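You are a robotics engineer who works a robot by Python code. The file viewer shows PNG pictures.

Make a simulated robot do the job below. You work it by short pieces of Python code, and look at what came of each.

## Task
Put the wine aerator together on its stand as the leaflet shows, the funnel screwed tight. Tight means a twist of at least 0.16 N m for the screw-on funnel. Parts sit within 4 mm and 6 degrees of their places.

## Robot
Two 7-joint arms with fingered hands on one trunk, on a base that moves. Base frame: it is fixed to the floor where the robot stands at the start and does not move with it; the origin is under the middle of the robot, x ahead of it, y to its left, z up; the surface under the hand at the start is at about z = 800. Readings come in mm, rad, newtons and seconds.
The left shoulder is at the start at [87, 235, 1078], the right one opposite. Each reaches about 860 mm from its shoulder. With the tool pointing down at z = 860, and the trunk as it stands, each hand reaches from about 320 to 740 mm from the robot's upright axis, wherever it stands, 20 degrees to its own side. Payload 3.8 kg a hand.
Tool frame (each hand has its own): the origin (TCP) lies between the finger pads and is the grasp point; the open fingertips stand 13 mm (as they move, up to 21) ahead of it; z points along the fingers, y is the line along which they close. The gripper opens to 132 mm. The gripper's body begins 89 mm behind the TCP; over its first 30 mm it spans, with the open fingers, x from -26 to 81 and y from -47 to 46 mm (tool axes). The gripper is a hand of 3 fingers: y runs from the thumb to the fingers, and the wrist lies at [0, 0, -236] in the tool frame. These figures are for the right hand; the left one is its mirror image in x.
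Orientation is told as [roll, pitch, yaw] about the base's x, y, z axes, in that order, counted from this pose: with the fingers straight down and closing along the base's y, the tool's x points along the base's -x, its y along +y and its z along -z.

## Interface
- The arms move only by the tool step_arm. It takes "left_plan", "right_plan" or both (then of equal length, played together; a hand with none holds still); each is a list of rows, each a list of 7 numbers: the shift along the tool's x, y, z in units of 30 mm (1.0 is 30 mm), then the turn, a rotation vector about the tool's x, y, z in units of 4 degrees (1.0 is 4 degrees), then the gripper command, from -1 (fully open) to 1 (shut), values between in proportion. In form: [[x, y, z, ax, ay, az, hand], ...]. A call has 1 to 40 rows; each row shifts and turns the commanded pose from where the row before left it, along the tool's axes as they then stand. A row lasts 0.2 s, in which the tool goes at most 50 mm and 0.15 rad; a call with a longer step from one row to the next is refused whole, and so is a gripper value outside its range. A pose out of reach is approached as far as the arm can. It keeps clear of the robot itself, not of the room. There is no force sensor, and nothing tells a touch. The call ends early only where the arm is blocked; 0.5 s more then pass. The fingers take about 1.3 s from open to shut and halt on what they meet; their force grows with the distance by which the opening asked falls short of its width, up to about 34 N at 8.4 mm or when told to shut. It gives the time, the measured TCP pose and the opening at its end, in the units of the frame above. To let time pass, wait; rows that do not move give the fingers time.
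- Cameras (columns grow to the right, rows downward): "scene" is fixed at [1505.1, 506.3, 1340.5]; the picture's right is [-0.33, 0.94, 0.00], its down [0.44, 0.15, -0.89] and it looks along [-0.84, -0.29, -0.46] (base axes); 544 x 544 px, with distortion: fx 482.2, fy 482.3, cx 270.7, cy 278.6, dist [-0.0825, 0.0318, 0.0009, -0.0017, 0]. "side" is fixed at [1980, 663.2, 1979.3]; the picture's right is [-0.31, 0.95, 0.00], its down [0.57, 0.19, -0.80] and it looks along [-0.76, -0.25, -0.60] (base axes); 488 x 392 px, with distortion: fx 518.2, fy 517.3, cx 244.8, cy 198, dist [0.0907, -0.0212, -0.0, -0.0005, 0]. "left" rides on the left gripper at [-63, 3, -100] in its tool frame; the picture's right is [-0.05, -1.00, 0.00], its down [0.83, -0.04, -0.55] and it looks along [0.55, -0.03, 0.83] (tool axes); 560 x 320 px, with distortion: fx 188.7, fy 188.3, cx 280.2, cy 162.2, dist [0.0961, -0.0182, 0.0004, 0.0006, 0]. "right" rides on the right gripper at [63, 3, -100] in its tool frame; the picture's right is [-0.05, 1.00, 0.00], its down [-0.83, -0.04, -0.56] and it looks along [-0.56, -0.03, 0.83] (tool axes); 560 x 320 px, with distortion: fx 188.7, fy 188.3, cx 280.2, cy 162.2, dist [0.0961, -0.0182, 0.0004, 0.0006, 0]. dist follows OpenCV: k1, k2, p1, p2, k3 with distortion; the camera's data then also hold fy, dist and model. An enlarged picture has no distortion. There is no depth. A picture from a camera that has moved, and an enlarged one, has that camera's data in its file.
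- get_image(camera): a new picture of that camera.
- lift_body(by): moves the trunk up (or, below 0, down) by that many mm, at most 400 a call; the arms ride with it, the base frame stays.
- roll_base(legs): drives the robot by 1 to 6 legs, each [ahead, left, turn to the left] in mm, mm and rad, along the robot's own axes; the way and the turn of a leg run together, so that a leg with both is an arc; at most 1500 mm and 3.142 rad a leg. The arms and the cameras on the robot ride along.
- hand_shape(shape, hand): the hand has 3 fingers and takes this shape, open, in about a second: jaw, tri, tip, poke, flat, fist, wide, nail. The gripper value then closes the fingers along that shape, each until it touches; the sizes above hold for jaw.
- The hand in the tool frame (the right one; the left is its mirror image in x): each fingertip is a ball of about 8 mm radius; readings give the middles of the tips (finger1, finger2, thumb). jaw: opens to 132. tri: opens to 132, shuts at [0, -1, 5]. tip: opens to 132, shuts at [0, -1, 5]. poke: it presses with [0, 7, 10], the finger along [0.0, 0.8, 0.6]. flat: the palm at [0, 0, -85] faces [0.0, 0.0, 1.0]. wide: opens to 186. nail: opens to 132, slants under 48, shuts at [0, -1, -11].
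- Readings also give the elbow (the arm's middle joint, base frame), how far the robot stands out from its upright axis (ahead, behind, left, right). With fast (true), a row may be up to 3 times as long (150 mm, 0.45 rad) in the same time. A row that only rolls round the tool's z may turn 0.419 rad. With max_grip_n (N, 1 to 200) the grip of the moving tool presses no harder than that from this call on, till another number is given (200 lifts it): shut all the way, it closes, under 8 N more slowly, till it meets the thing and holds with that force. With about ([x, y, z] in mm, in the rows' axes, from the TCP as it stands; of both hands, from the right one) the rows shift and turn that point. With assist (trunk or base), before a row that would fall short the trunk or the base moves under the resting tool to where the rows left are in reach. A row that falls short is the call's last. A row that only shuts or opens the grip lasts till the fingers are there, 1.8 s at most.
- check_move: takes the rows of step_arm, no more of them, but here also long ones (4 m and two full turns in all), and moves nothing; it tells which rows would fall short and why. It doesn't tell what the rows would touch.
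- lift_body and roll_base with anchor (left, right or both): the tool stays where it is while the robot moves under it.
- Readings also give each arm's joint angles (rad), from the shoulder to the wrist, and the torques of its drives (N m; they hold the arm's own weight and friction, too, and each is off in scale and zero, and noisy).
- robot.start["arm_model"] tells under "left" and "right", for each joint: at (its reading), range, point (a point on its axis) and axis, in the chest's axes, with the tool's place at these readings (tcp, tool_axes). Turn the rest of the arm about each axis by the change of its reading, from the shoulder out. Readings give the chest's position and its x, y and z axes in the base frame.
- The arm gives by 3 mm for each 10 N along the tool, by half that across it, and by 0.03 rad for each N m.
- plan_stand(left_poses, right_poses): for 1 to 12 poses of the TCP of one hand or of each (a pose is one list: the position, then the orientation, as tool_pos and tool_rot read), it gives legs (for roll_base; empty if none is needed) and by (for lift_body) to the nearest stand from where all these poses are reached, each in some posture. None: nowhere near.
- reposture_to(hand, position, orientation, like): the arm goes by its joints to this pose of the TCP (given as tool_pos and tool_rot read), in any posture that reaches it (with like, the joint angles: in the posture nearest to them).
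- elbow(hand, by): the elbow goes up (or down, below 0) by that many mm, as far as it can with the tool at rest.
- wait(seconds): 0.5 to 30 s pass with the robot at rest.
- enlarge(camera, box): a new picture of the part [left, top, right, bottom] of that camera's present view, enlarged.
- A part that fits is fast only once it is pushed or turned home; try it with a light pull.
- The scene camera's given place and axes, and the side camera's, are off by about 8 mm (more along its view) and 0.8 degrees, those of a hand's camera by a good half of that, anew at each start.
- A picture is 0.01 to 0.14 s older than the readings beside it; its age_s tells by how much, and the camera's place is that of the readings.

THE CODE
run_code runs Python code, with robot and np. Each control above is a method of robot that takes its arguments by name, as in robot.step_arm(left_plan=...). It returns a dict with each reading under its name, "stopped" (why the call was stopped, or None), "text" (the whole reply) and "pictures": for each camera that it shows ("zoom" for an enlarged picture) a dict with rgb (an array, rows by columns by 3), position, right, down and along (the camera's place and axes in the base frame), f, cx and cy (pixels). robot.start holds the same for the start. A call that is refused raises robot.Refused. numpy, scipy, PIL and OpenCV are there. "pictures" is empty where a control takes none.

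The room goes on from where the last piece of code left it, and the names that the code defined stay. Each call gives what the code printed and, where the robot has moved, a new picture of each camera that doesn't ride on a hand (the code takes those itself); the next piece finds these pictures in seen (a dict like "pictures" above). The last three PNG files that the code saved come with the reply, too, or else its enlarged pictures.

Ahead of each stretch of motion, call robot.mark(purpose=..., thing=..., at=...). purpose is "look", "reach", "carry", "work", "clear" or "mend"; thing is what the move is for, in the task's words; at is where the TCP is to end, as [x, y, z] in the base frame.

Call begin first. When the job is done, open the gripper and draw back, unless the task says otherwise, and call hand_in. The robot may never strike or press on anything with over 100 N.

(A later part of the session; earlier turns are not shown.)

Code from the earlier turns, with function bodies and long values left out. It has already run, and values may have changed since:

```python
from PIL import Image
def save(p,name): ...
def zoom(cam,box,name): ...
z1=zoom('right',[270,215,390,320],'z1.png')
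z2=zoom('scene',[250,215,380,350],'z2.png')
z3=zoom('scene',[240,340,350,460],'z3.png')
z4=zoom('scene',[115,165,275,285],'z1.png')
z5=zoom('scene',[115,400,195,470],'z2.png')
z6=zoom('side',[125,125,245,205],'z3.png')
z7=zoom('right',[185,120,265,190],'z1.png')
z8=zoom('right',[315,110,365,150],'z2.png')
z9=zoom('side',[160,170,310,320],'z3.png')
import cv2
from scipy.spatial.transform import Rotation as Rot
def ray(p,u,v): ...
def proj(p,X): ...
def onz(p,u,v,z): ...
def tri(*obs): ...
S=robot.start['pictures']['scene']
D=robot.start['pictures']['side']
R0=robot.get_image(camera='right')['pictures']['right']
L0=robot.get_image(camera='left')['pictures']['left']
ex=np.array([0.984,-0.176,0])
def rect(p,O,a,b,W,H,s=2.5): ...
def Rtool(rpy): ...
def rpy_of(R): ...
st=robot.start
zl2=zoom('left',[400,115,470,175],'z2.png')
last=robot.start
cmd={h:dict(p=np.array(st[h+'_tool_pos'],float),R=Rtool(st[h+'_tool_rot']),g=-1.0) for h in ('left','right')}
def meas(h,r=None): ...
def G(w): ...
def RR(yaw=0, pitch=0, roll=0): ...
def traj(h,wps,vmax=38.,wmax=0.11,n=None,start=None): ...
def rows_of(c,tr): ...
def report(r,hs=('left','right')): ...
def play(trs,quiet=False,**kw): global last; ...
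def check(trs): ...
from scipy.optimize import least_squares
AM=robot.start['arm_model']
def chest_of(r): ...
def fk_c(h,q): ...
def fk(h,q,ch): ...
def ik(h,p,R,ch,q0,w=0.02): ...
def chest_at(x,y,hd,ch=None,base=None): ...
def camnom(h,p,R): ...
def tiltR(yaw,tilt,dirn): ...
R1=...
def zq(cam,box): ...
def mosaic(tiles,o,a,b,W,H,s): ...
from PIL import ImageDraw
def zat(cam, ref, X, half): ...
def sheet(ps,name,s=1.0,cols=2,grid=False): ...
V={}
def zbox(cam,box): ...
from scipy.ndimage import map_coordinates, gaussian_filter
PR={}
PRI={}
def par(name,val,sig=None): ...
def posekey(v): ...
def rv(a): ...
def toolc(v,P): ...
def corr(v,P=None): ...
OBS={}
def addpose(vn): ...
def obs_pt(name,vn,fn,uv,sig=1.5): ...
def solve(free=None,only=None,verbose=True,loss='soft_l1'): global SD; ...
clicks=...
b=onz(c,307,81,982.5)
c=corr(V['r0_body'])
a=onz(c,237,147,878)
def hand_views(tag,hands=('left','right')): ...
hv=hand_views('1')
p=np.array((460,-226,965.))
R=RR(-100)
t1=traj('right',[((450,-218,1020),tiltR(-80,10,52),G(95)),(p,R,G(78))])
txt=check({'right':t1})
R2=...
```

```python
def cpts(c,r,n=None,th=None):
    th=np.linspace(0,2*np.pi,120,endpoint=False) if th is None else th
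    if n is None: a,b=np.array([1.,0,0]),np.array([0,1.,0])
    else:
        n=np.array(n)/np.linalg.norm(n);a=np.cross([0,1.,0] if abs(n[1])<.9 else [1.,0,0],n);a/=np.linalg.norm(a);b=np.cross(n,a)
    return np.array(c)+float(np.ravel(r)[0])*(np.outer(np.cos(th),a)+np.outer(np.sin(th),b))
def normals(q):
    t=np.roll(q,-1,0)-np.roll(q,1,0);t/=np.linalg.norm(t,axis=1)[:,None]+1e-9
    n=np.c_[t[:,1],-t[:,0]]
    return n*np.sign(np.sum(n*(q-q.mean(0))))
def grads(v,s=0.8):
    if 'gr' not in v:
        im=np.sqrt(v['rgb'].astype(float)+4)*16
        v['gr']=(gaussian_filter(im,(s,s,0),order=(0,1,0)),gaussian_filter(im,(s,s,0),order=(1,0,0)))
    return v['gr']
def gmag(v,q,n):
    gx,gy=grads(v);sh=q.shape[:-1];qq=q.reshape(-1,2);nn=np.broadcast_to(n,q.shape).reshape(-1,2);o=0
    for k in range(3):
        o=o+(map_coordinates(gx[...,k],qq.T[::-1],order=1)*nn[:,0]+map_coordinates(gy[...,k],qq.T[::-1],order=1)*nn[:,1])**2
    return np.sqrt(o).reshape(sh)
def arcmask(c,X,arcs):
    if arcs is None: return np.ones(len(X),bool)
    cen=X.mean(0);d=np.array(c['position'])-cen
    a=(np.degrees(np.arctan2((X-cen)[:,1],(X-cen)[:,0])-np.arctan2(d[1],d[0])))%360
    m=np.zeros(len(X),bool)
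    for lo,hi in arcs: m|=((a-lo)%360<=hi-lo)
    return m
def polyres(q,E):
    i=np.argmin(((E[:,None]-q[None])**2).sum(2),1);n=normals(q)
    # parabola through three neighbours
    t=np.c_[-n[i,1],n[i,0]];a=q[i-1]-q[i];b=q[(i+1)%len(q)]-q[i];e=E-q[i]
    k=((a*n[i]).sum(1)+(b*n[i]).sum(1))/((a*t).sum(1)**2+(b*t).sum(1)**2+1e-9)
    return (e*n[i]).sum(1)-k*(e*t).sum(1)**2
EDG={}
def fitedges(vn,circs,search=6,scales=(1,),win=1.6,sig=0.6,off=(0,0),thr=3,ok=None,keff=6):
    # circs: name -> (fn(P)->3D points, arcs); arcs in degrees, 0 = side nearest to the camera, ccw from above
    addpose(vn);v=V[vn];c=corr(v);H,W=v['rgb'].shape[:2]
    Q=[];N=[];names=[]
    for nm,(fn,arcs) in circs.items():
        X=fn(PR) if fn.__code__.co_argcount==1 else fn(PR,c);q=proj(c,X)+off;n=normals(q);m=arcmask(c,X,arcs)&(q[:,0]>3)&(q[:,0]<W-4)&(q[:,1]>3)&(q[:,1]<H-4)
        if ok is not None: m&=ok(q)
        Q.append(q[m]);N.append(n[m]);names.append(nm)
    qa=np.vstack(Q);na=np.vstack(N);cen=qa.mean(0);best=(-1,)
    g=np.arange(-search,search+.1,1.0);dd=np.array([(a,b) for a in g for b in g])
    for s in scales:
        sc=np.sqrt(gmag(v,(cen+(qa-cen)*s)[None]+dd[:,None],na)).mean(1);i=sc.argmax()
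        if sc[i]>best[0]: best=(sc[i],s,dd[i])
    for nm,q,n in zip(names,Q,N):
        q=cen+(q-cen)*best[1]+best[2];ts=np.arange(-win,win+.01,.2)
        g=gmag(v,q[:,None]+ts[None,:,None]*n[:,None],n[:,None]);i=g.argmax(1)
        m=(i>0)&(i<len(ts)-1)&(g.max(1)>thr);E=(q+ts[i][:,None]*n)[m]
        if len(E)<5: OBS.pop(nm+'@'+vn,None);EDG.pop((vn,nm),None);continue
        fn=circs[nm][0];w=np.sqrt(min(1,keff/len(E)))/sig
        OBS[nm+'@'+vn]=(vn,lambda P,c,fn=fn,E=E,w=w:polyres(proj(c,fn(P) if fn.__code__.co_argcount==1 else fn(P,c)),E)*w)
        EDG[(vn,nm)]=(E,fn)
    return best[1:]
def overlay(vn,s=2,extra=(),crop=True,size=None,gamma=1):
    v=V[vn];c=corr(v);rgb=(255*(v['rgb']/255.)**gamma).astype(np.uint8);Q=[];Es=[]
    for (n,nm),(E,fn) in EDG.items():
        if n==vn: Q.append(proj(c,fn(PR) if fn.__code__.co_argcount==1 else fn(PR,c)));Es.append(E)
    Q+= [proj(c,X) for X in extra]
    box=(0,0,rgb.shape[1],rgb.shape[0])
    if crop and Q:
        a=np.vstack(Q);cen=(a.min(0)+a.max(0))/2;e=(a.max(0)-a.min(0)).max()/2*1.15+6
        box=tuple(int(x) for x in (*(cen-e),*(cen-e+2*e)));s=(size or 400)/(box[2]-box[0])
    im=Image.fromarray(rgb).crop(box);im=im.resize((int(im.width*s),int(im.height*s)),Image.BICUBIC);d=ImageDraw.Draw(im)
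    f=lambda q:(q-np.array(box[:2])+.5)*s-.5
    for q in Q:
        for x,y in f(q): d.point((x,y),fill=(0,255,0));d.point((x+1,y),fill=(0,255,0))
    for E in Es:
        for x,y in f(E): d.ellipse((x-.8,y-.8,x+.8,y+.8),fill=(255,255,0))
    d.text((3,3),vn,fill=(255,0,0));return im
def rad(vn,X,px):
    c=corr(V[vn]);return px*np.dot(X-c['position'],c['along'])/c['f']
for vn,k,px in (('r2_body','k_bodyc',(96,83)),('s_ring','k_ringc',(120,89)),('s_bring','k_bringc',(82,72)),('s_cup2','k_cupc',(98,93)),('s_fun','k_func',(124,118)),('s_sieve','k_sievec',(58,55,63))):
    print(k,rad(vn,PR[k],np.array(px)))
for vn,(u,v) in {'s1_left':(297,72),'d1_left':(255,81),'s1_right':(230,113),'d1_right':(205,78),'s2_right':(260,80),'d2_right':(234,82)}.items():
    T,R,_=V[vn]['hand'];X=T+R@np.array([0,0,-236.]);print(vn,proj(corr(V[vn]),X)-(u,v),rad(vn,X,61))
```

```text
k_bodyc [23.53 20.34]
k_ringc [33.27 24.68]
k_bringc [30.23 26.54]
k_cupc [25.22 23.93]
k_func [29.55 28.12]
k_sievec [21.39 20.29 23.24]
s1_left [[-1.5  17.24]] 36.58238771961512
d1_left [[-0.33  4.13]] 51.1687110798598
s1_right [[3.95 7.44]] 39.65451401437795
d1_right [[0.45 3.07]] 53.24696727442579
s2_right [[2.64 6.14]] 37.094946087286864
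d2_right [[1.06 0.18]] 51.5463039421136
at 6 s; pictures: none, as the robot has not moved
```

```python
for k in list(OBS):
    if k.split('@')[0] in('k_ringc','k_bringc','k_cupc','k_func','k_bodyc','k_sievec'): OBS.pop(k)
par('r_body',[23.5,20.4]);par('r_ring',[33.3,24.7]);par('r_bring',[30.2,26.5]);par('r_cup',[25.2,23.9]);par('r_fun',[29.5,28.1]);par('r_sieve',[21.4,20.3])
def C(k,rk,i,dz=None): return lambda P:cpts(P[k]+(0 if dz is None else np.array([0,0,-1.])*P[dz][0]),P[rk][i])
def rim(k,rk,ao=None,ai=None): return {k+'_o':(C(k,rk,0),ao),k+'_i':(C(k,rk,1),ai)}
jobs=[('r2_body',rim('k_bodyc','r_body'),14),('r1_body',rim('k_bodyc','r_body',[(-45,120)],[(-45,120)]),8),('r0_body',rim('k_bodyc','r_body'),6),('s2_body',rim('k_bodyc','r_body'),8),('d2_body',rim('k_bodyc','r_body'),6),
('s_ring',rim('k_ringc','r_ring'),10),('d_ring',rim('k_ringc','r_ring'),6),('r1_ring',rim('k_ringc','r_ring'),8),
('s_bring',rim('k_bringc','r_bring'),8),('d_ring',rim('k_bringc','r_bring'),6),('r1_base',rim('k_bringc','r_bring'),6),
('s_cup2',rim('k_cupc','r_cup'),10),('d_cup',rim('k_cupc','r_cup'),6),('r1_cup',rim('k_cupc','r_cup'),6),
('s_fun',rim('k_func','r_fun'),14),('d_cup',rim('k_func','r_fun'),6),('r1_cup',rim('k_func','r_fun'),8),
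('s_sieve',rim('k_sievec','r_sieve'),6),('r0_sieve',rim('k_sievec','r_sieve'),8),('l0_sieve',rim('k_sievec','r_sieve',[(-60,110)],[(-60,110)]),8)]
for vn,cs,se in jobs: print(vn,fitedges(vn,cs,se,scales=(.96,.98,1,1.02,1.04)),end='; ')
for vn,ob in (('r2_cradle',(('cr2',146,75),('cr3',421,62.5),('cr6',398.5,282.5),('cr1',177.5,289.5),('cr5',178,52))),):
    par('k_cr6',(495,-272,869))
    for n,u,v in ob: obs_pt('k_'+n,vn,'k_'+n,(u,v),1.0)
for n,u,v in (('cr6',161,259),('cr3',257,291),('cr2',336,226),('cr5',342,307)): obs_pt('k_'+n,'d2_body','k_'+n,(u,v),1.5)
obs_pt('k_cr6','s2_body','k_cr6',(139,420),1.5)
solve()
sheet([overlay(vn,size=330) for vn in dict.fromkeys(j[0] for j in jobs)],'z1.png',cols=5)
```

```text
r2_body (1, array([7., 7.])); r1_body (1, array([5., 3.])); r0_body (1, array([0., 3.])); s2_body (1, array([-4., -2.])); d2_body (1, array([-1.,  1.])); s_ring (0.98, array([-1., -3.])); d_ring (0.98, array([-1.,  1.])); r1_ring (1, array([0., 5.])); s_bring (1, array([1., 0.])); d_ring (0.98, array([-1.,  1.])); r1_base (1, array([0., 2.])); s_cup2 (1, array([0., 0.])); d_cup (0.98, array([-1., -1.])); r1_cup (0.98, array([-1.,  2.])); s_fun (1, array([ 0., -1.])); d_cup (0.98, array([ 0., -2.])); r1_cup (1, array([3., 4.])); s_sieve (1, array([2., 0.])); r0_sieve (1, array([-2.,  1.])); l0_sieve (0.96, array([-5.,  3.])); cam_scene [-15.13  -6.78  -3.98  -0.04  -0.2    0.32] +- [3.09 2.99 1.89 0.08 0.07 0.12]
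cam_side [ 2.28  0.25 -0.46  0.02  0.24  0.21] +- [4.36 4.22 3.51 0.09 0.09 0.12]
cam_left [-1.61  7.3  -4.64 -0.26  0.19  0.07] +- [2.34 3.29 2.98 0.36 0.33 0.33]
cam_right [ 1.31 -3.24  5.06  0.53  0.13 -0.6 ] +- [0.69 0.74 1.17 0.09 0.1  0.13]
k_ringc [667.22 301.31 979.79] +- [1.52 1.45 1.21]
k_bringc [667.14 301.41 823.14] +- [1.49 1.44 1.32]
k_cupc [871.37 336.71 825.76] +- [1.82 1.75 1.36]
k_func [990.2  349.09 853.92] +- [2.03 1.94 1.38]
k_bodyc [ 460.84 -226.98  903.9 ] +- [0.58 0.61 1.13]
k_botc [ 530.69  -62.14 1039.6 ] +- [1.37 1.01 1.2 ]
k_sievec [418.03  52.14 819.33] +- [0.84 0.82 1.29]
k_cr1 [ 410.18 -257.61  868.06] +- [0.63 0.75 1.48]
k_cr2 [ 424.38 -180.08  867.71] +- [0.62 0.63 1.39]
k_cr3 [ 511.58 -195.8   867.64] +- [0.72 0.72 1.44]
k_cr4 [ 411.03 -257.86  799.54] +- [1.97 1.74 5.49]
k_cr5 [ 424.66 -180.31  800.8 ] +- [0.65 0.67 1.59]
r_body [23.49 20.34] +- [0.09 0.08]
r_ring [32.74 24.28] +- [0.11 0.1 ]
r_bring [29.99 25.92] +- [0.12 0.11]
r_cup [24.68 23.88] +- [0.09 0.09]
r_fun [29.2  27.86] +- [0.09 0.09]
r_sieve [21.32 20.19] +- [0.08 0.08]
k_cr6 [ 497.73 -273.72  867.3 ] +- [0.73 0.83 1.3 ]
cost 115.1 [('k_ringc_o@s_ring', 1.6), ('k_cupc_o@d_cup', 1.6), ('k_func_o@d_cup', 1.9)]
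at 6 s; pictures: z1.png
```

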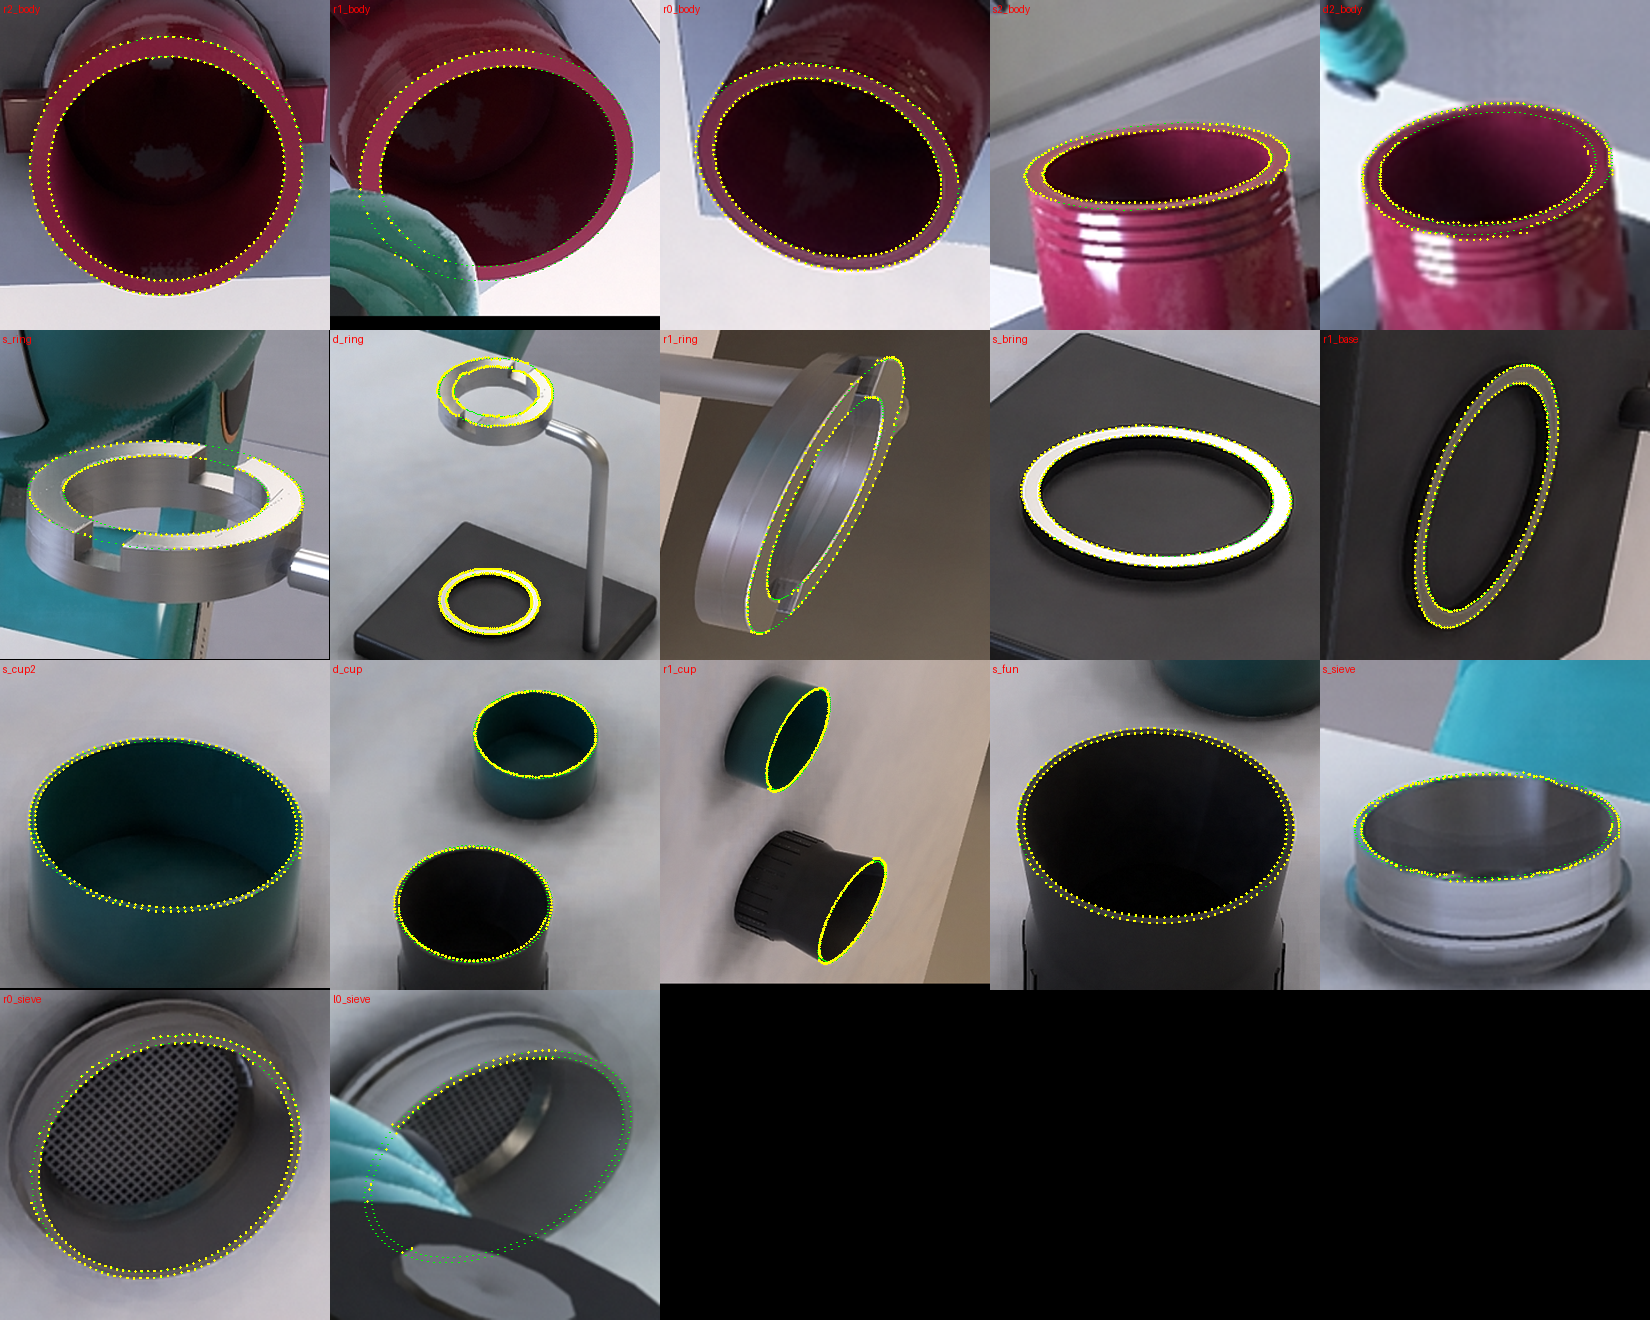

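```python
for k in ('k_cupc_o@d_cup','k_cupc_i@d_cup','k_func_o@d_cup','k_func_i@d_cup','k_sievec_o@l0_sieve'): OBS.pop(k,None)
par('r_tip',[8.0],0.4)
def tipsil(vn,tip,hand=None):
    key='tip_%s_%d'%(vn,sum(1 for k in PR if k.startswith('tip_'+vn)))
    par(key,tip,0.3)
    def fn(P,c):
        T,R=hand if hand is not None else toolc(V[vn],P)
        X=T+R@P[key];d=X-c['position'];L=np.linalg.norm(d);r=P['r_tip'][0]
        return cpts(X-d/L*r*r/L,r*np.sqrt(1-(r/L)**2),d)
    return key,fn
def addtips(vn,tips,idx=(0,1,2),hand=None,search=8,cone=65,slant=0.0,sig=0.8):
    v=V[vn];addpose(vn);c=corr(v);T,R=hand if hand is not None else v['tool']
    for i in idx:
        t=np.array(tips[i],float);key,fn=tipsil(vn,t,hand)
        a=proj(c,T+R@t)[0];b=proj(c,T+R@(t+np.array([0,-np.sign(t[1])*slant,1])*3))[0];d=(b-a)/np.linalg.norm(b-a)
        ok=lambda q,a=a,d=d:((q-a)@d)/np.linalg.norm(q-a,axis=1)>np.cos(np.radians(cone))
        print(vn,i,fitedges(vn,{key:(fn,None)},search,ok=ok,sig=sig,keff=4),end='; ')
V['r2_t1']=zbox('right',[335,112,400,190]);V['r2_t2']=zbox('right',[180,135,250,185])
ft=last['right_fingertips']
addtips('r2_t1',ft,(0,1),slant=.6,cone=80);addtips('r2_t2',ft,(2,),slant=.6,cone=80)
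V['l0_t1']=zbox('left',[125,105,200,185]);V['l0_t2']=zbox('left',[375,130,440,180])
ftl=last['left_fingertips']
addtips('l0_t1',ftl,(0,1),cone=70,search=14);addtips('l0_t2',ftl,(2,),cone=70,search=22)
solve(verbose=False)
for k in ('cam_scene','cam_left','cam_right','k_bodyc','k_ringc','r_tip'):print(k,PR[k],SD[k])
ims=[overlay(vn,size=450) for vn in ('r2_t1','r2_t2','l0_t1','l0_t2')]
for vn in ('s1_left','s2_right'):
    T,R,tips=V[vn]['hand'];c=corr(V[vn])
    ims.append(overlay(vn,extra=[cpts(T+R@t,8,T-c['position']) for t in tips],size=450))
sheet(ims,'z1.png',cols=3)
```

```text
r2_t1 0 (1, array([-4., -4.])); r2_t1 1 (1, array([-2., -8.])); r2_t2 2 (1, array([ 1., -8.])); l0_t1 0 (1, array([13., 14.])); l0_t1 1 (1, array([ 11., -11.])); l0_t2 2 (1, array([-20.,   5.])); cam_scene [-12.73  -8.86  -2.5   -0.02  -0.2    0.21] [2.65 2.09 1.43 0.08 0.07 0.12]
cam_left [-1.15  3.63 -2.27 -0.27  0.16  0.18] [1.29 1.43 2.17 0.22 0.28 0.28]
cam_right [ 1.01 -2.96  3.95  0.53  0.09 -0.49] [0.33 0.3  0.44 0.08 0.1  0.1 ]
k_bodyc [ 461.   -227.5   904.81] [0.41 0.42 0.66]
k_ringc [668.57 300.81 980.95] [1.39 0.78 0.79]
r_tip [8.01] [0.09]
at 6 s; pictures: none, as the robot has not moved
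```

View /workdir/runs/start0/z1.png

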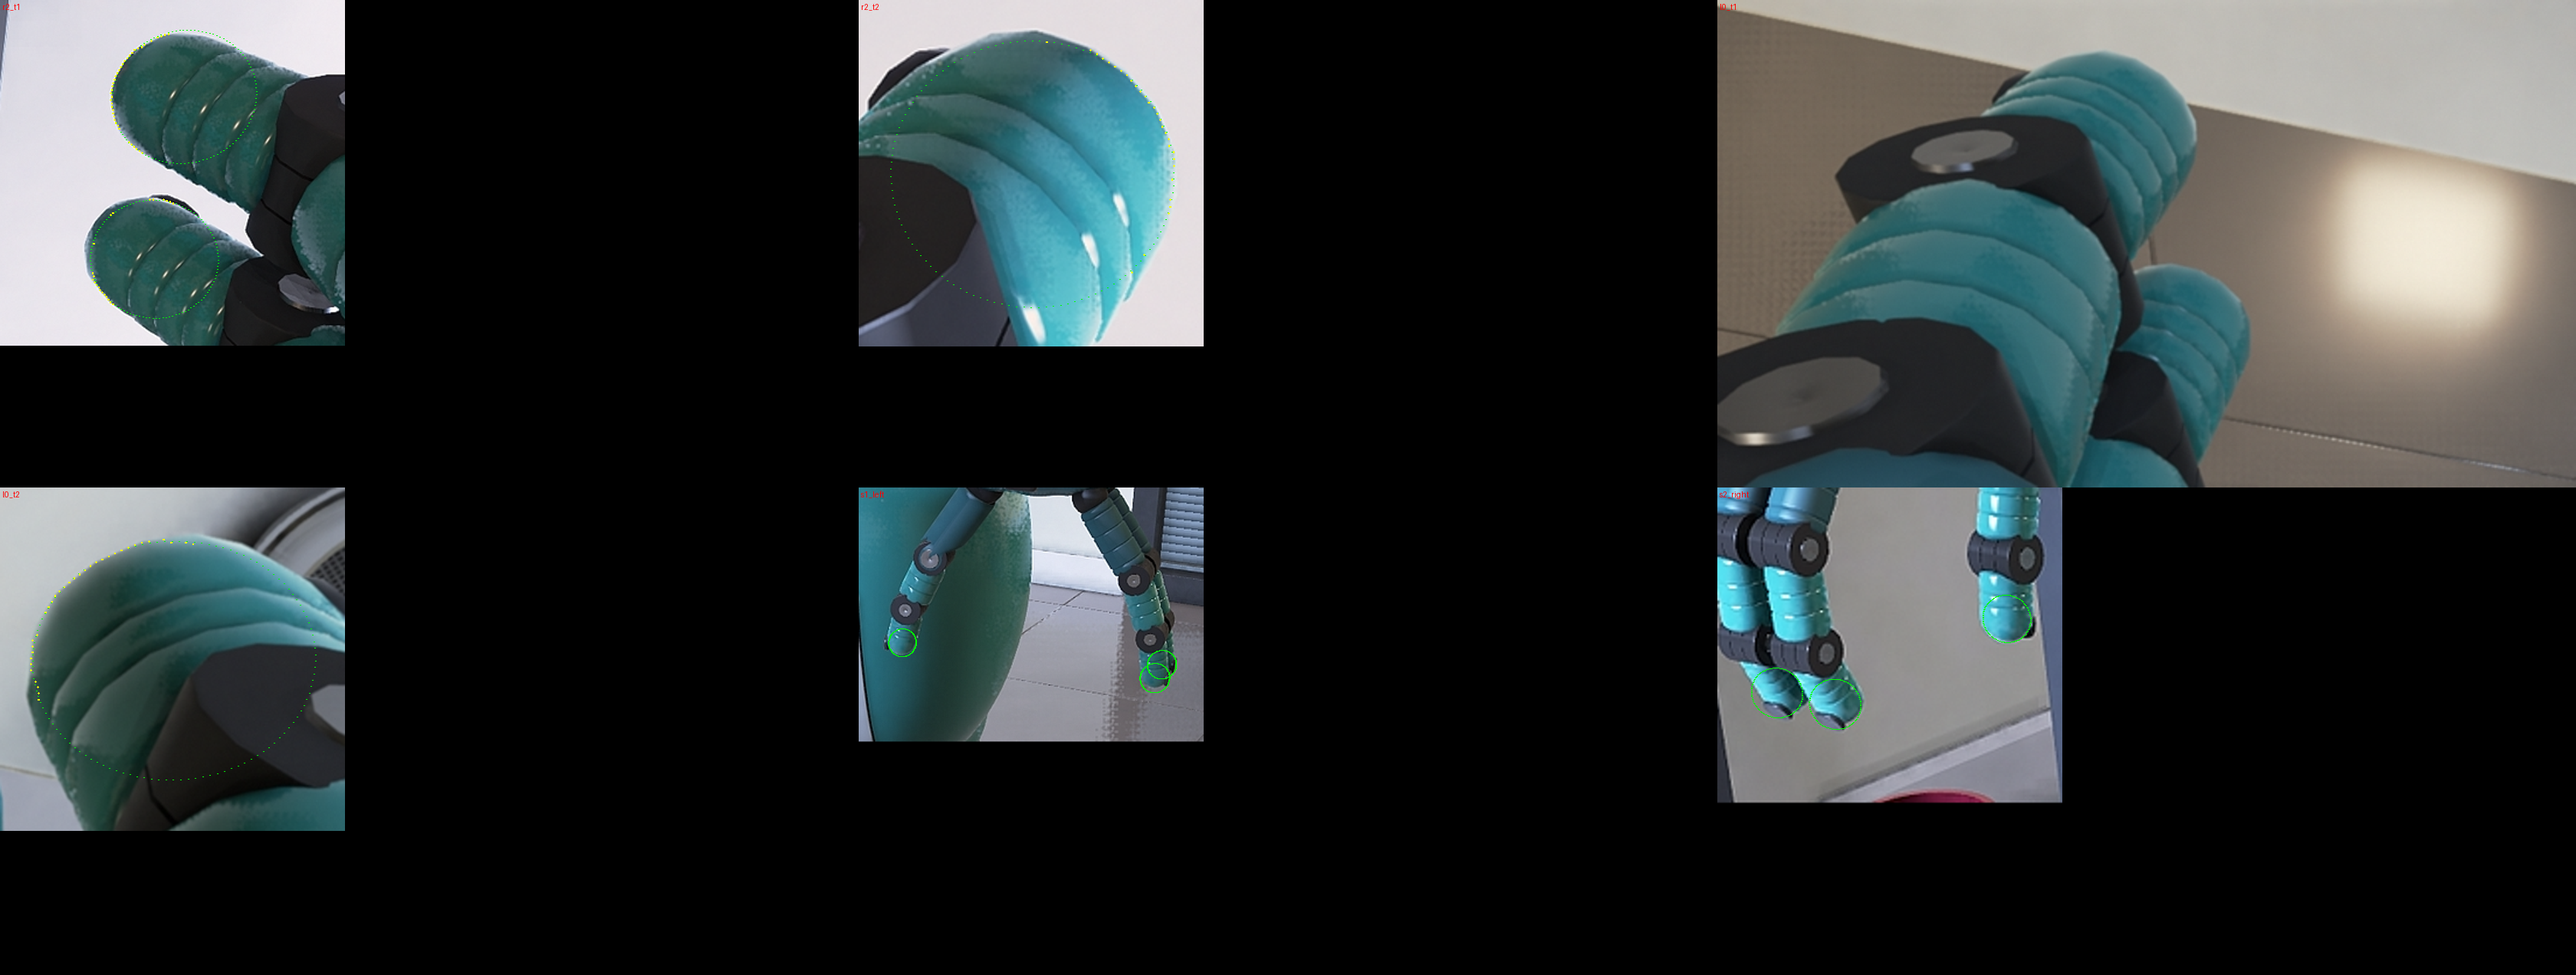

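```python
for k in PR:
    if k.startswith('tip_'): PRI[k]=(PRI[k][0],np.full(3,1.0))
solve(verbose=False)
for k in ('cam_scene','cam_left','cam_right','k_bodyc','k_ringc','k_cr2'):print(k,PR[k],SD[k])
c=corr(V['r2_body']);L=np.array([onz(c,u,v,876) for u,v in ((185.3,132.8),(188.8,170.3),(414.8,124.8),(412.8,162.8))])
d=L[2:].mean(0)-L[:2].mean(0);lug_ang=np.degrees(np.arctan2(d[1],d[0]));print(L,L.mean(0),'len',np.linalg.norm(d),'ang',lug_ang,'w',np.linalg.norm(L[0]-L[1]))
def comp(h,p,R):
    # commanded pose that gives the wanted measured pose, by the present offset
    T,Rm=meas(h)
    return np.array(p,float)+cmd[h]['p']-T,cmd[h]['R']@Rm.T@R
R=RR(lug_ang-90);p=PR['k_bodyc']-0.8*R[:,1]-[0,0,7]
pc,Rc=comp('right',p,R)
play({'right':traj('right',[(pc,Rc,G(64))],vmax=20)})
print('want',p,last['right_fingertips'])
```

```text
cam_scene [-12.92  -8.58  -2.7   -0.02  -0.2    0.22] [2.44 2.4  1.59 0.08 0.07 0.09]
cam_left [-0.92  3.76 -2.14 -0.27  0.14  0.16] [1.63 1.85 2.29 0.27 0.29 0.29]
cam_right [ 1.02 -2.89  4.16  0.54  0.1  -0.5 ] [0.46 0.53 0.74 0.08 0.07 0.1 ]
k_bodyc [ 461.04 -227.42  904.61] [0.5  0.48 0.8 ]
k_ringc [668.43 300.9  980.73] [0.93 1.19 0.88]
k_cr2 [ 424.63 -180.42  868.37] [0.55 0.52 1.13]
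[[ 431.13 -216.29  876.  ]
 [ 428.93 -226.9   876.  ]
 [ 493.38 -227.87  876.  ]
 [ 491.63 -238.54  876.  ]] [ 461.27 -227.4   876.  ] len 63.54138648615828 ang -10.527737513662094 w 10.833534686357984
t 7.7 stopped None
right [ 460.  -227.1  897. ] [   0.      0.   -100.27] w 63.6 err [-0.35 -1.23 -1.91] [-0.   -0.   -0.12] 
   q [1.653, 1.318, -0.93, 2.026, -1.471, 1.707, -1.857] tau [15.88, 8.73, 4.94, 0.62, -0.04, -0.07, -0.03] elb [302.5, -473.8, 1089.7]
want [ 460.25 -227.27  897.61] [[11.9, 41.1, 5.6], [-12.4, 40.5, 5.1], [-0.4, -39.8, 4.4]]
at 8 s; pictures: scene, side
```

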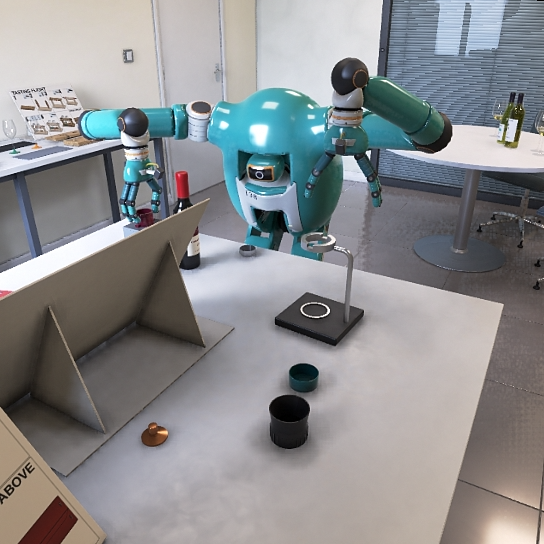

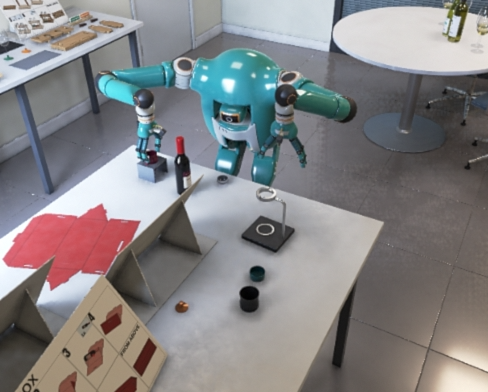

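```python
def full(cam,name):
    p=robot.get_image(camera=cam)['pictures'][cam];p['cam']=cam
    if cam in('left','right'): p['tool']=meas(cam)
    V[name]=p;return p
def show(p,name,s=2): Image.fromarray(p['rgb']).resize((p['rgb'].shape[1]*s,p['rgb'].shape[0]*s),Image.LANCZOS).save(name)
def brief(*ks):
    for k in ks:print(k,PR[k],'+-',SD.get(k))
full('right','R3');V['r3_body']=zat('right',corr(V['R3']),PR['k_bodyc'],42)
print(fitedges('r3_body',rim('k_bodyc','r_body'),8));solve(verbose=False);brief('cam_right','k_bodyc')
T,Rm=meas('right');off=Rm.T@(PR['k_bodyc']-T);print('body in tool',off)
def grip(h,g,n,**kw):
    return play({h:[dict(p=cmd[h]['p'],R=cmd[h]['R'],g=g)]},max_grip_n=n,**kw)
if np.hypot(off[0],off[1]-.8)<1.5:
    grip('right',1.0,18);print(last['right_fingertips'])
full('right','R4');V['r4_body']=zat('right',corr(V['R4']),PR['k_bodyc'],42)
V['s4_body']=zat('scene',corr(S),PR['k_bodyc'],100)
sheet([overlay('r3_body',crop=False,s=1.5),overlay('r4_body',crop=False,s=1.5,extra=[cpts(PR['k_bodyc'],23.5)]),overlay('s4_body',crop=False,s=1)],'z1.png')
```

```text
(1, array([ 2., -4.]))
cam_right [ 0.88 -2.92  4.07  0.53  0.13 -0.51] +- [0.48 0.52 0.72 0.08 0.1  0.12]
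k_bodyc [ 461.37 -227.48  904.03] +- [0.46 0.44 0.76]
body in tool [-0.13  1.42 -7.03]
t 9.4 stopped None
right [ 460.1 -227.   897.3] [   0.      0.   -100.27] w 39.6 err [-0.25 -1.13 -1.61] [-0.   -0.   -0.12] 
   q [1.653, 1.319, -0.93, 2.026, -1.471, 1.705, -1.857] tau [16.1, 8.87, 5.12, 0.15, -0.03, 0.01, -0.03] elb [302.5, -473.8, 1089.7]
[[12.1, 26.8, 4.6], [-12.6, 27.9, 5.0], [-0.3, -27.8, 4.6]]
at 9 s; pictures: scene, side, z1.png
```

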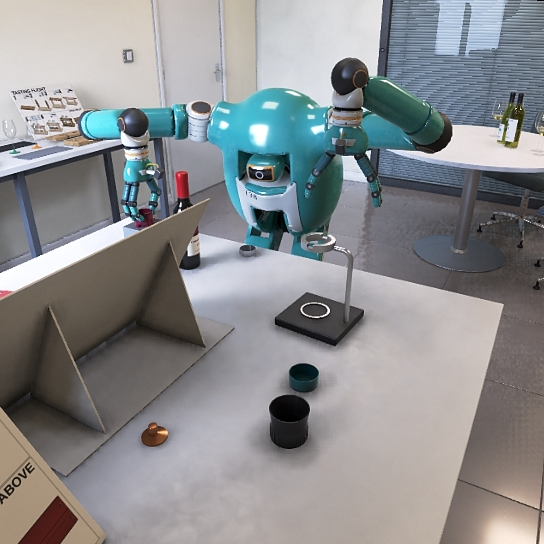

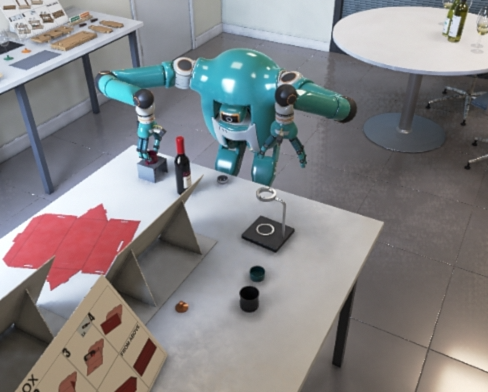

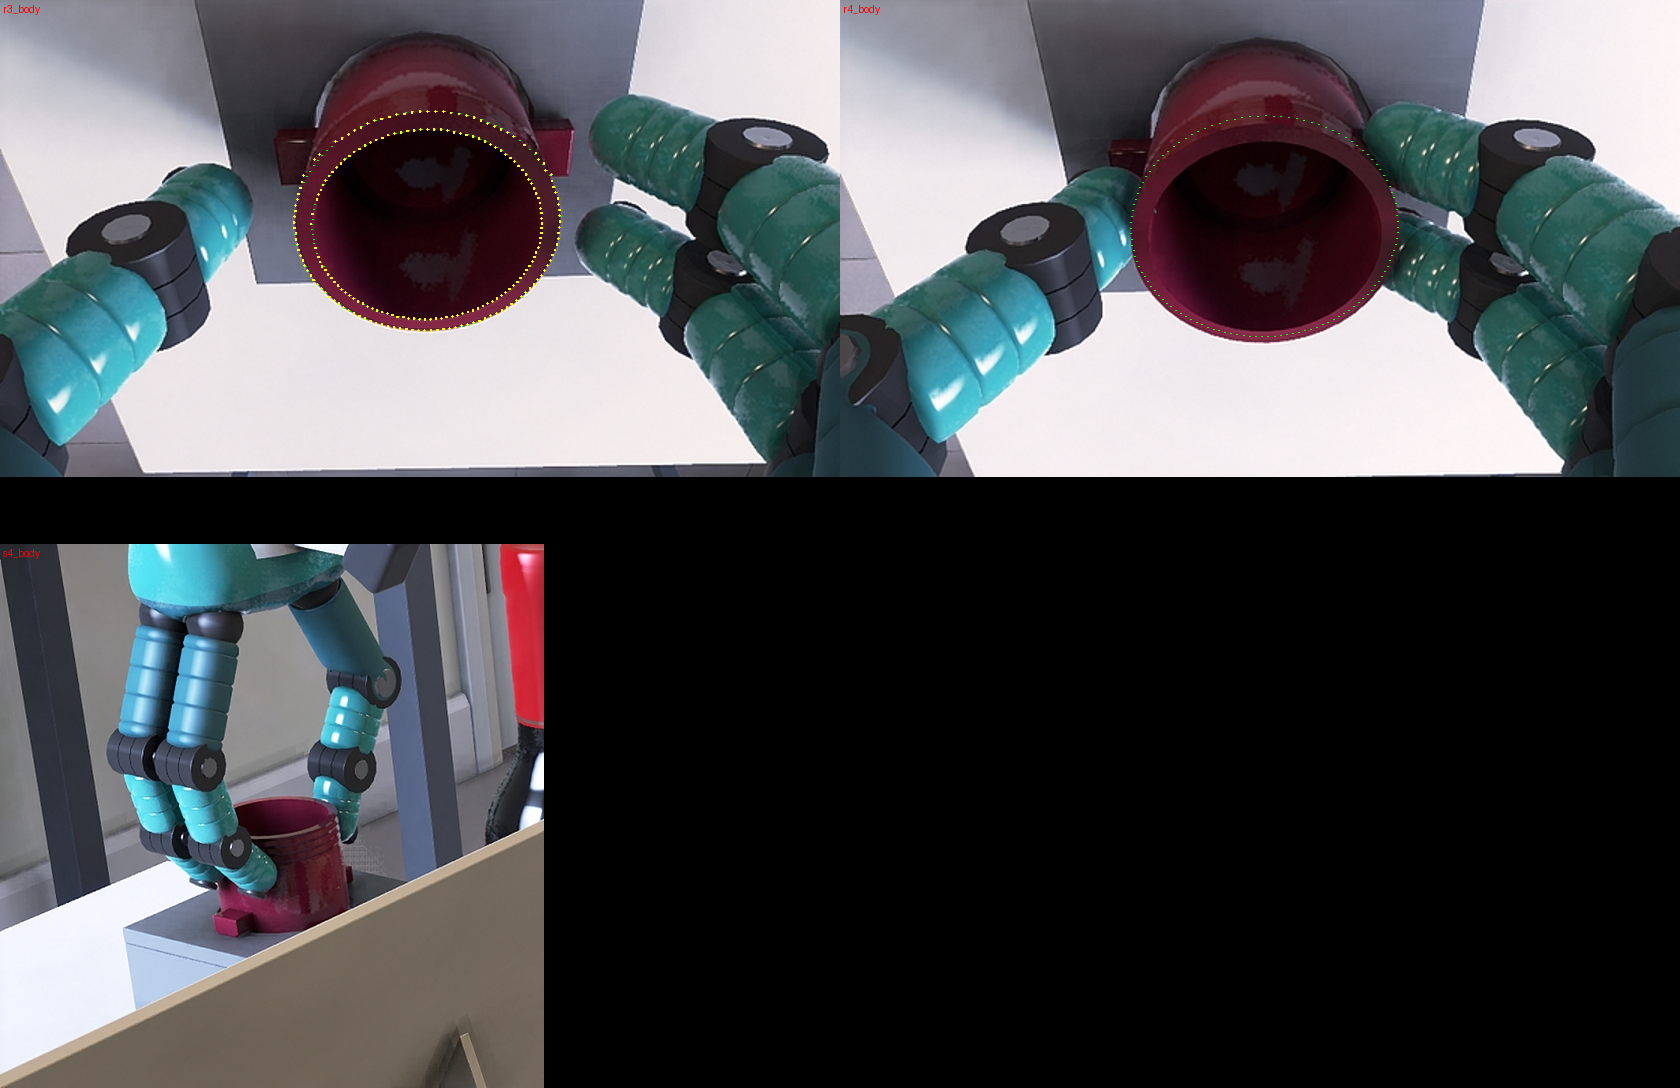

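```python
ql=np.array(last['left_joint angles']);qr=np.array(last['right_joint angles'])
def margin(h,q):
    rg=np.array(AM[h]['range']);return np.minimum(q-rg[:,0],rg[:,1]-q)
def tst(h,p,R,ch,q0):
    s=ik(h,np.array(p,float),R,ch,q0);m=margin(h,s[0]);return '%4.0f|m%.2f(j%d)'%(s[1]+3*s[2],m.min(),m.argmin()+1),s
ring=PR['k_ringc'];cup=PR['k_cupc']
ql2=ql.copy();ql2[6]=2.0
for base in [(190,330,-10),(200,370,-10),(200,370,-20),(210,420,-20),(210,420,-30),(180,330,0),(200,400,0)]:
    ch=chest_at(*base);o=[]
    for phi in (-15,5):
        Rc=tiltR(phi+180,42,phi)
        o+= [tst('left',(cup[0],cup[1],822),Rc,ch,ql2)[0],tst('left',(ring[0],ring[1],842),Rc,ch,ql2)[0]]
    o+=['  R:']+[tst('right',(ring[0],ring[1],z),RR(-105),ch,qr)[0] for z in (1095,1005)]+[tst('right',(418,52,818),RR(-105),ch,qr)[0]]
    print(base,'edge %.0f'%(341-np.dot(ex[:2],base[:2])),*o)
print(onz(corr(D),340,368,0),onz(corr(D),390,133,0),onz(corr(D),487,391,0),onz(corr(D),487,250,0),onz(corr(S),543,543,0),onz(corr(S),543,400,0))
print(onz(corr(S),503,304,800),onz(corr(S),439,543,800),onz(corr(D),384,222,800),onz(corr(D),134,145,800),onz(corr(D),318,391,800))
```

```text
(190, 330, -10) edge 212    0|m0.34(j5)    0|m0.00(j7)    0|m0.07(j7)   47|m0.00(j6)   R:    0|m0.23(j6)    0|m0.37(j6)   45|m0.00(j4)
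(200, 370, -10) edge 209    0|m0.31(j5)    0|m0.00(j7)    0|m0.02(j7)   56|m0.00(j6)   R:    0|m0.23(j6)    0|m0.38(j6)   41|m0.00(j4)
(200, 370, -20) edge 209    0|m0.29(j5)   13|m0.00(j6)    0|m0.00(j7)   74|m0.00(j6)   R:    0|m0.22(j6)    0|m0.37(j6)   11|m0.00(j4)
(210, 420, -20) edge 208    0|m0.24(j7)   21|m0.00(j6)    0|m0.00(j7)   83|m0.00(j6)   R:    0|m0.23(j6)    0|m0.37(j6)    0|m0.00(j4)
(210, 420, -30) edge 208    0|m0.21(j7)   38|m0.00(j6)    0|m0.00(j7)   98|m0.00(j6)   R:    0|m0.21(j6)    0|m0.36(j6)    0|m0.10(j4)
(180, 330, 0) edge 222    0|m0.40(j5)    0|m0.08(j7)    0|m0.12(j7)   19|m0.00(j6)   R:    0|m0.23(j6)    0|m0.37(j6)   45|m0.00(j4)
(200, 400, 0) edge 215    0|m0.36(j7)    0|m0.00(j7)    0|m0.03(j7)   30|m0.00(j5)   R:    0|m0.21(j6)    0|m0.36(j6)   55|m0.00(j2)
[529.12 623.32   0.  ] [-1648.44   616.96     0.  ] [ 435.12 1217.74    0.  ] [-489.6  1254.45    0.  ] [417.17 979.24   0.  ] [-270.59 1063.      0.  ]
[469.25 683.11 800.  ] [1099.19  571.96  800.  ] [469.2  683.26 800.  ] [ 277.97 -411.67  800.  ] [1200.31  599.23  800.  ]
at 9 s; pictures: none, as the robot has not moved
```

```python
def rel(base,p,R):
    # pose as it would lie for the base as it stands now, were the base at 'base' (x,y,deg)
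    b=last['robot x, y, heading'];Rz=Rot.from_euler('z',b[2]-np.radians(base[2])).as_matrix()
    return Rz@(np.array(p,float)-[base[0],base[1],0])+[b[0],b[1],0],Rz@R
def dry(h,base,poses,pre=()):
    wp=[dict(p=np.array(p,float),R=R,g=cmd[h]['g']) for p,R in pre]+[dict(zip('pR',rel(base,p,R)),g=cmd[h]['g']) for p,R in poses]
    t=robot.check_move(**{h+'_plan':rows_of(cmd[h],wp)})['text'].split('\n')[0]
    return 'ok' if 'every row' in t else t[t.find('row'):][:110]
for base in [(180,330,0),(185,350,-5),(190,370,-10),(195,400,-15),(200,420,-25),(170,280,0)]:
    print(base,'edge %.0f'%(344.5-np.dot([.985,-.172],base[:2])))
    for phi in (-10,-25,-35):
        Rc=tiltR(phi+180,42,phi)
        print('  ',phi,dry('left',base,[((cup[0]-20,cup[1]+40,930),Rc),((cup[0],cup[1],822),Rc),((cup[0]-30,cup[1]-30,850),Rc),((ring[0]+60,ring[1]-15,850),Rc),((ring[0],ring[1],842),Rc),((ring[0]-60,ring[1]+15,870),Rc)],pre=[((560,380,1019),RR(90))]))
    print('   R',dry('right',base,[((ring[0],ring[1],1095),RR(-105)),((ring[0],ring[1],1005),RR(-105)),((ring[0],ring[1],1070),RR(-105)),((430,70,900),RR(-120)),((418,52,818),RR(-120))],pre=[((460,-227,1000),RR(-100))]))
```

```text
(180, 330, 0) edge 224
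   -10 row 7 (row 7: joint 6, 7 at its end (1 is at the shoulder); short by 24.0 mm and 0.0 rad; another posture of t
   -25 ok
   -35 ok
   R row 5, 6 (row 5: joint 4, 6 at its end (1 is at the shoulder); short by 93.0 mm and 0.07 rad; the last pose is
(185, 350, -5) edge 222
   -10 row 7 (row 7: joint 6, 7 at its end (1 is at the shoulder); short by 47.0 mm and 0.0 rad; another posture of t
   -25 ok
   -35 ok
   R row 5, 6 (row 5: joint 4 at its end (1 is at the shoulder); short by 78.0 mm and 0.052 rad; the last pose is i
(190, 370, -10) edge 221
   -10 row 7 (row 7: joint 6, 7 at its end (1 is at the shoulder); short by 70.0 mm and 0.0 rad; another posture of t
   -25 ok
   -35 ok
   R row 5, 6 (row 5: joint 4, 6 at its end (1 is at the shoulder); short by 54.0 mm and 0.035 rad; the last pose i
(195, 400, -15) edge 221
   -10 row 6, 7 (row 6: joint 6, 7 at its end (1 is at the shoulder); short by 30.0 mm and 0.0 rad; another posture o
   -25 row 7 (row 7: joint 6, 7 at its end (1 is at the shoulder); short by 21.0 mm and 0.0 rad; another posture of t
   -35 row 7 (row 7: joint 4, 7 at its end (1 is at the shoulder); short by 9.0 mm and 0.0 rad; the last pose is in r
   R row 5, 6 (row 5: joint 4 at its end (1 is at the shoulder); short by 18.0 mm and 0.017 rad; another posture of
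(200, 420, -25) edge 220
   -10 row 5, 6, 7 (row 5: joint 6, 7 at its end (1 is at the shoulder); short by 10.0 mm and 0.0 rad; another postur
   -25 row 7 (row 7: joint 6, 7 at its end (1 is at the shoulder); short by 56.0 mm and 0.0 rad; the last pose is in 
   -35 row 7 (row 7: joint 4, 7 at its end (1 is at the shoulder); short by 46.0 mm and 0.0 rad; the last pose is in 
   R ok
(170, 280, 0) edge 225
   -10 ok
   -25 ok
   -35 ok
   R row 5, 6 (row 5: joint 4, 6 at its end (1 is at the shoulder); short by 72.0 mm and 0.052 rad; the last pose i
at 9 s; pictures: scene, side
```

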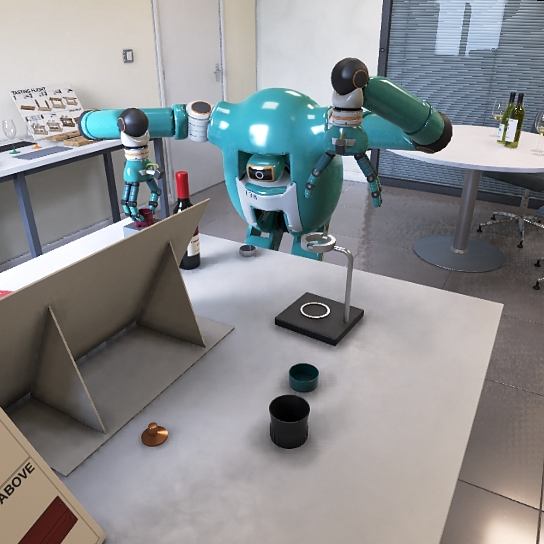

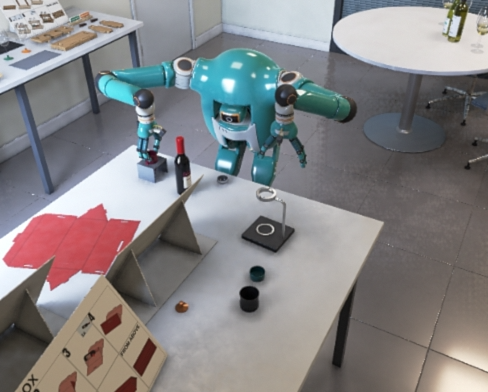

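```python
p0=cmd['right']['p']
t1=traj('right',[(p0+[0,0,45],None),(p0+[0,0,92],None),((330,-195,1070),RR(-105))],vmax=30)
txt=check({'right':t1});print(len(t1),txt)
if 'short' not in txt:
    robot.mark(purpose='carry',thing='aerator body',at=[330,-195,1070])
    play({'right':t1})
    full('right','R5');T,Rm=meas('right')
    V['r5_body']=zat('right',corr(V['R5']),T+[0,0,-10],48)
    V['s5_body']=zat('scene',corr(S),T+[0,0,-35],100)
    V['d5_body']=zat('side',corr(D),T+[0,0,-35],110)
    sheet([overlay('r5_body',crop=False,s=1.5),overlay('s5_body',crop=False,s=1.2),overlay('d5_body',crop=False,s=1.2)],'z1.png')
c=corr(V['s_bring']);print('post',onz(c,444,339,819),np.linalg.norm((onz(c,444,339,819)-PR['k_bringc'])[:2]),[onz(c,*uv,819) for uv in ((47,317),(224,172),(386,435))],[onz(c,*uv,800) for uv in ((48,350),(383,474))])
```

```text
11 every row is in reach
right fingertips at the last pose, as now bent (base frame): [[359.0, -191.0, 1064.0], [354.0, -215.0, 1064.0], [303.0, -188.0, 1065.0]]
t 12.1 stopped None
right [ 330.4 -195.9 1069.3] [  -0.06   -0.06 -105.25] w 39.8 err [ 0.4 -0.9 -0.7] [-0.04  0.07 -0.25] 
   q [2.258, 1.447, -0.976, 2.22, -0.885, 1.847, -1.433] tau [11.85, 1.03, 3.97, -2.48, 0.11, 0.08, -0.11] elb [269.3, -471.8, 1207.3]
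post [685.71 369.94 819.  ] 70.33643442082659 [array([718.89, 232.27, 819.  ]), array([594.84, 263.3 , 819.  ]), array([750.68, 363.66, 819.  ])] [array([711.65, 230.21, 800.  ]), array([746.46, 362.86, 800.  ])]
at 12 s; pictures: scene, side, z1.png
```

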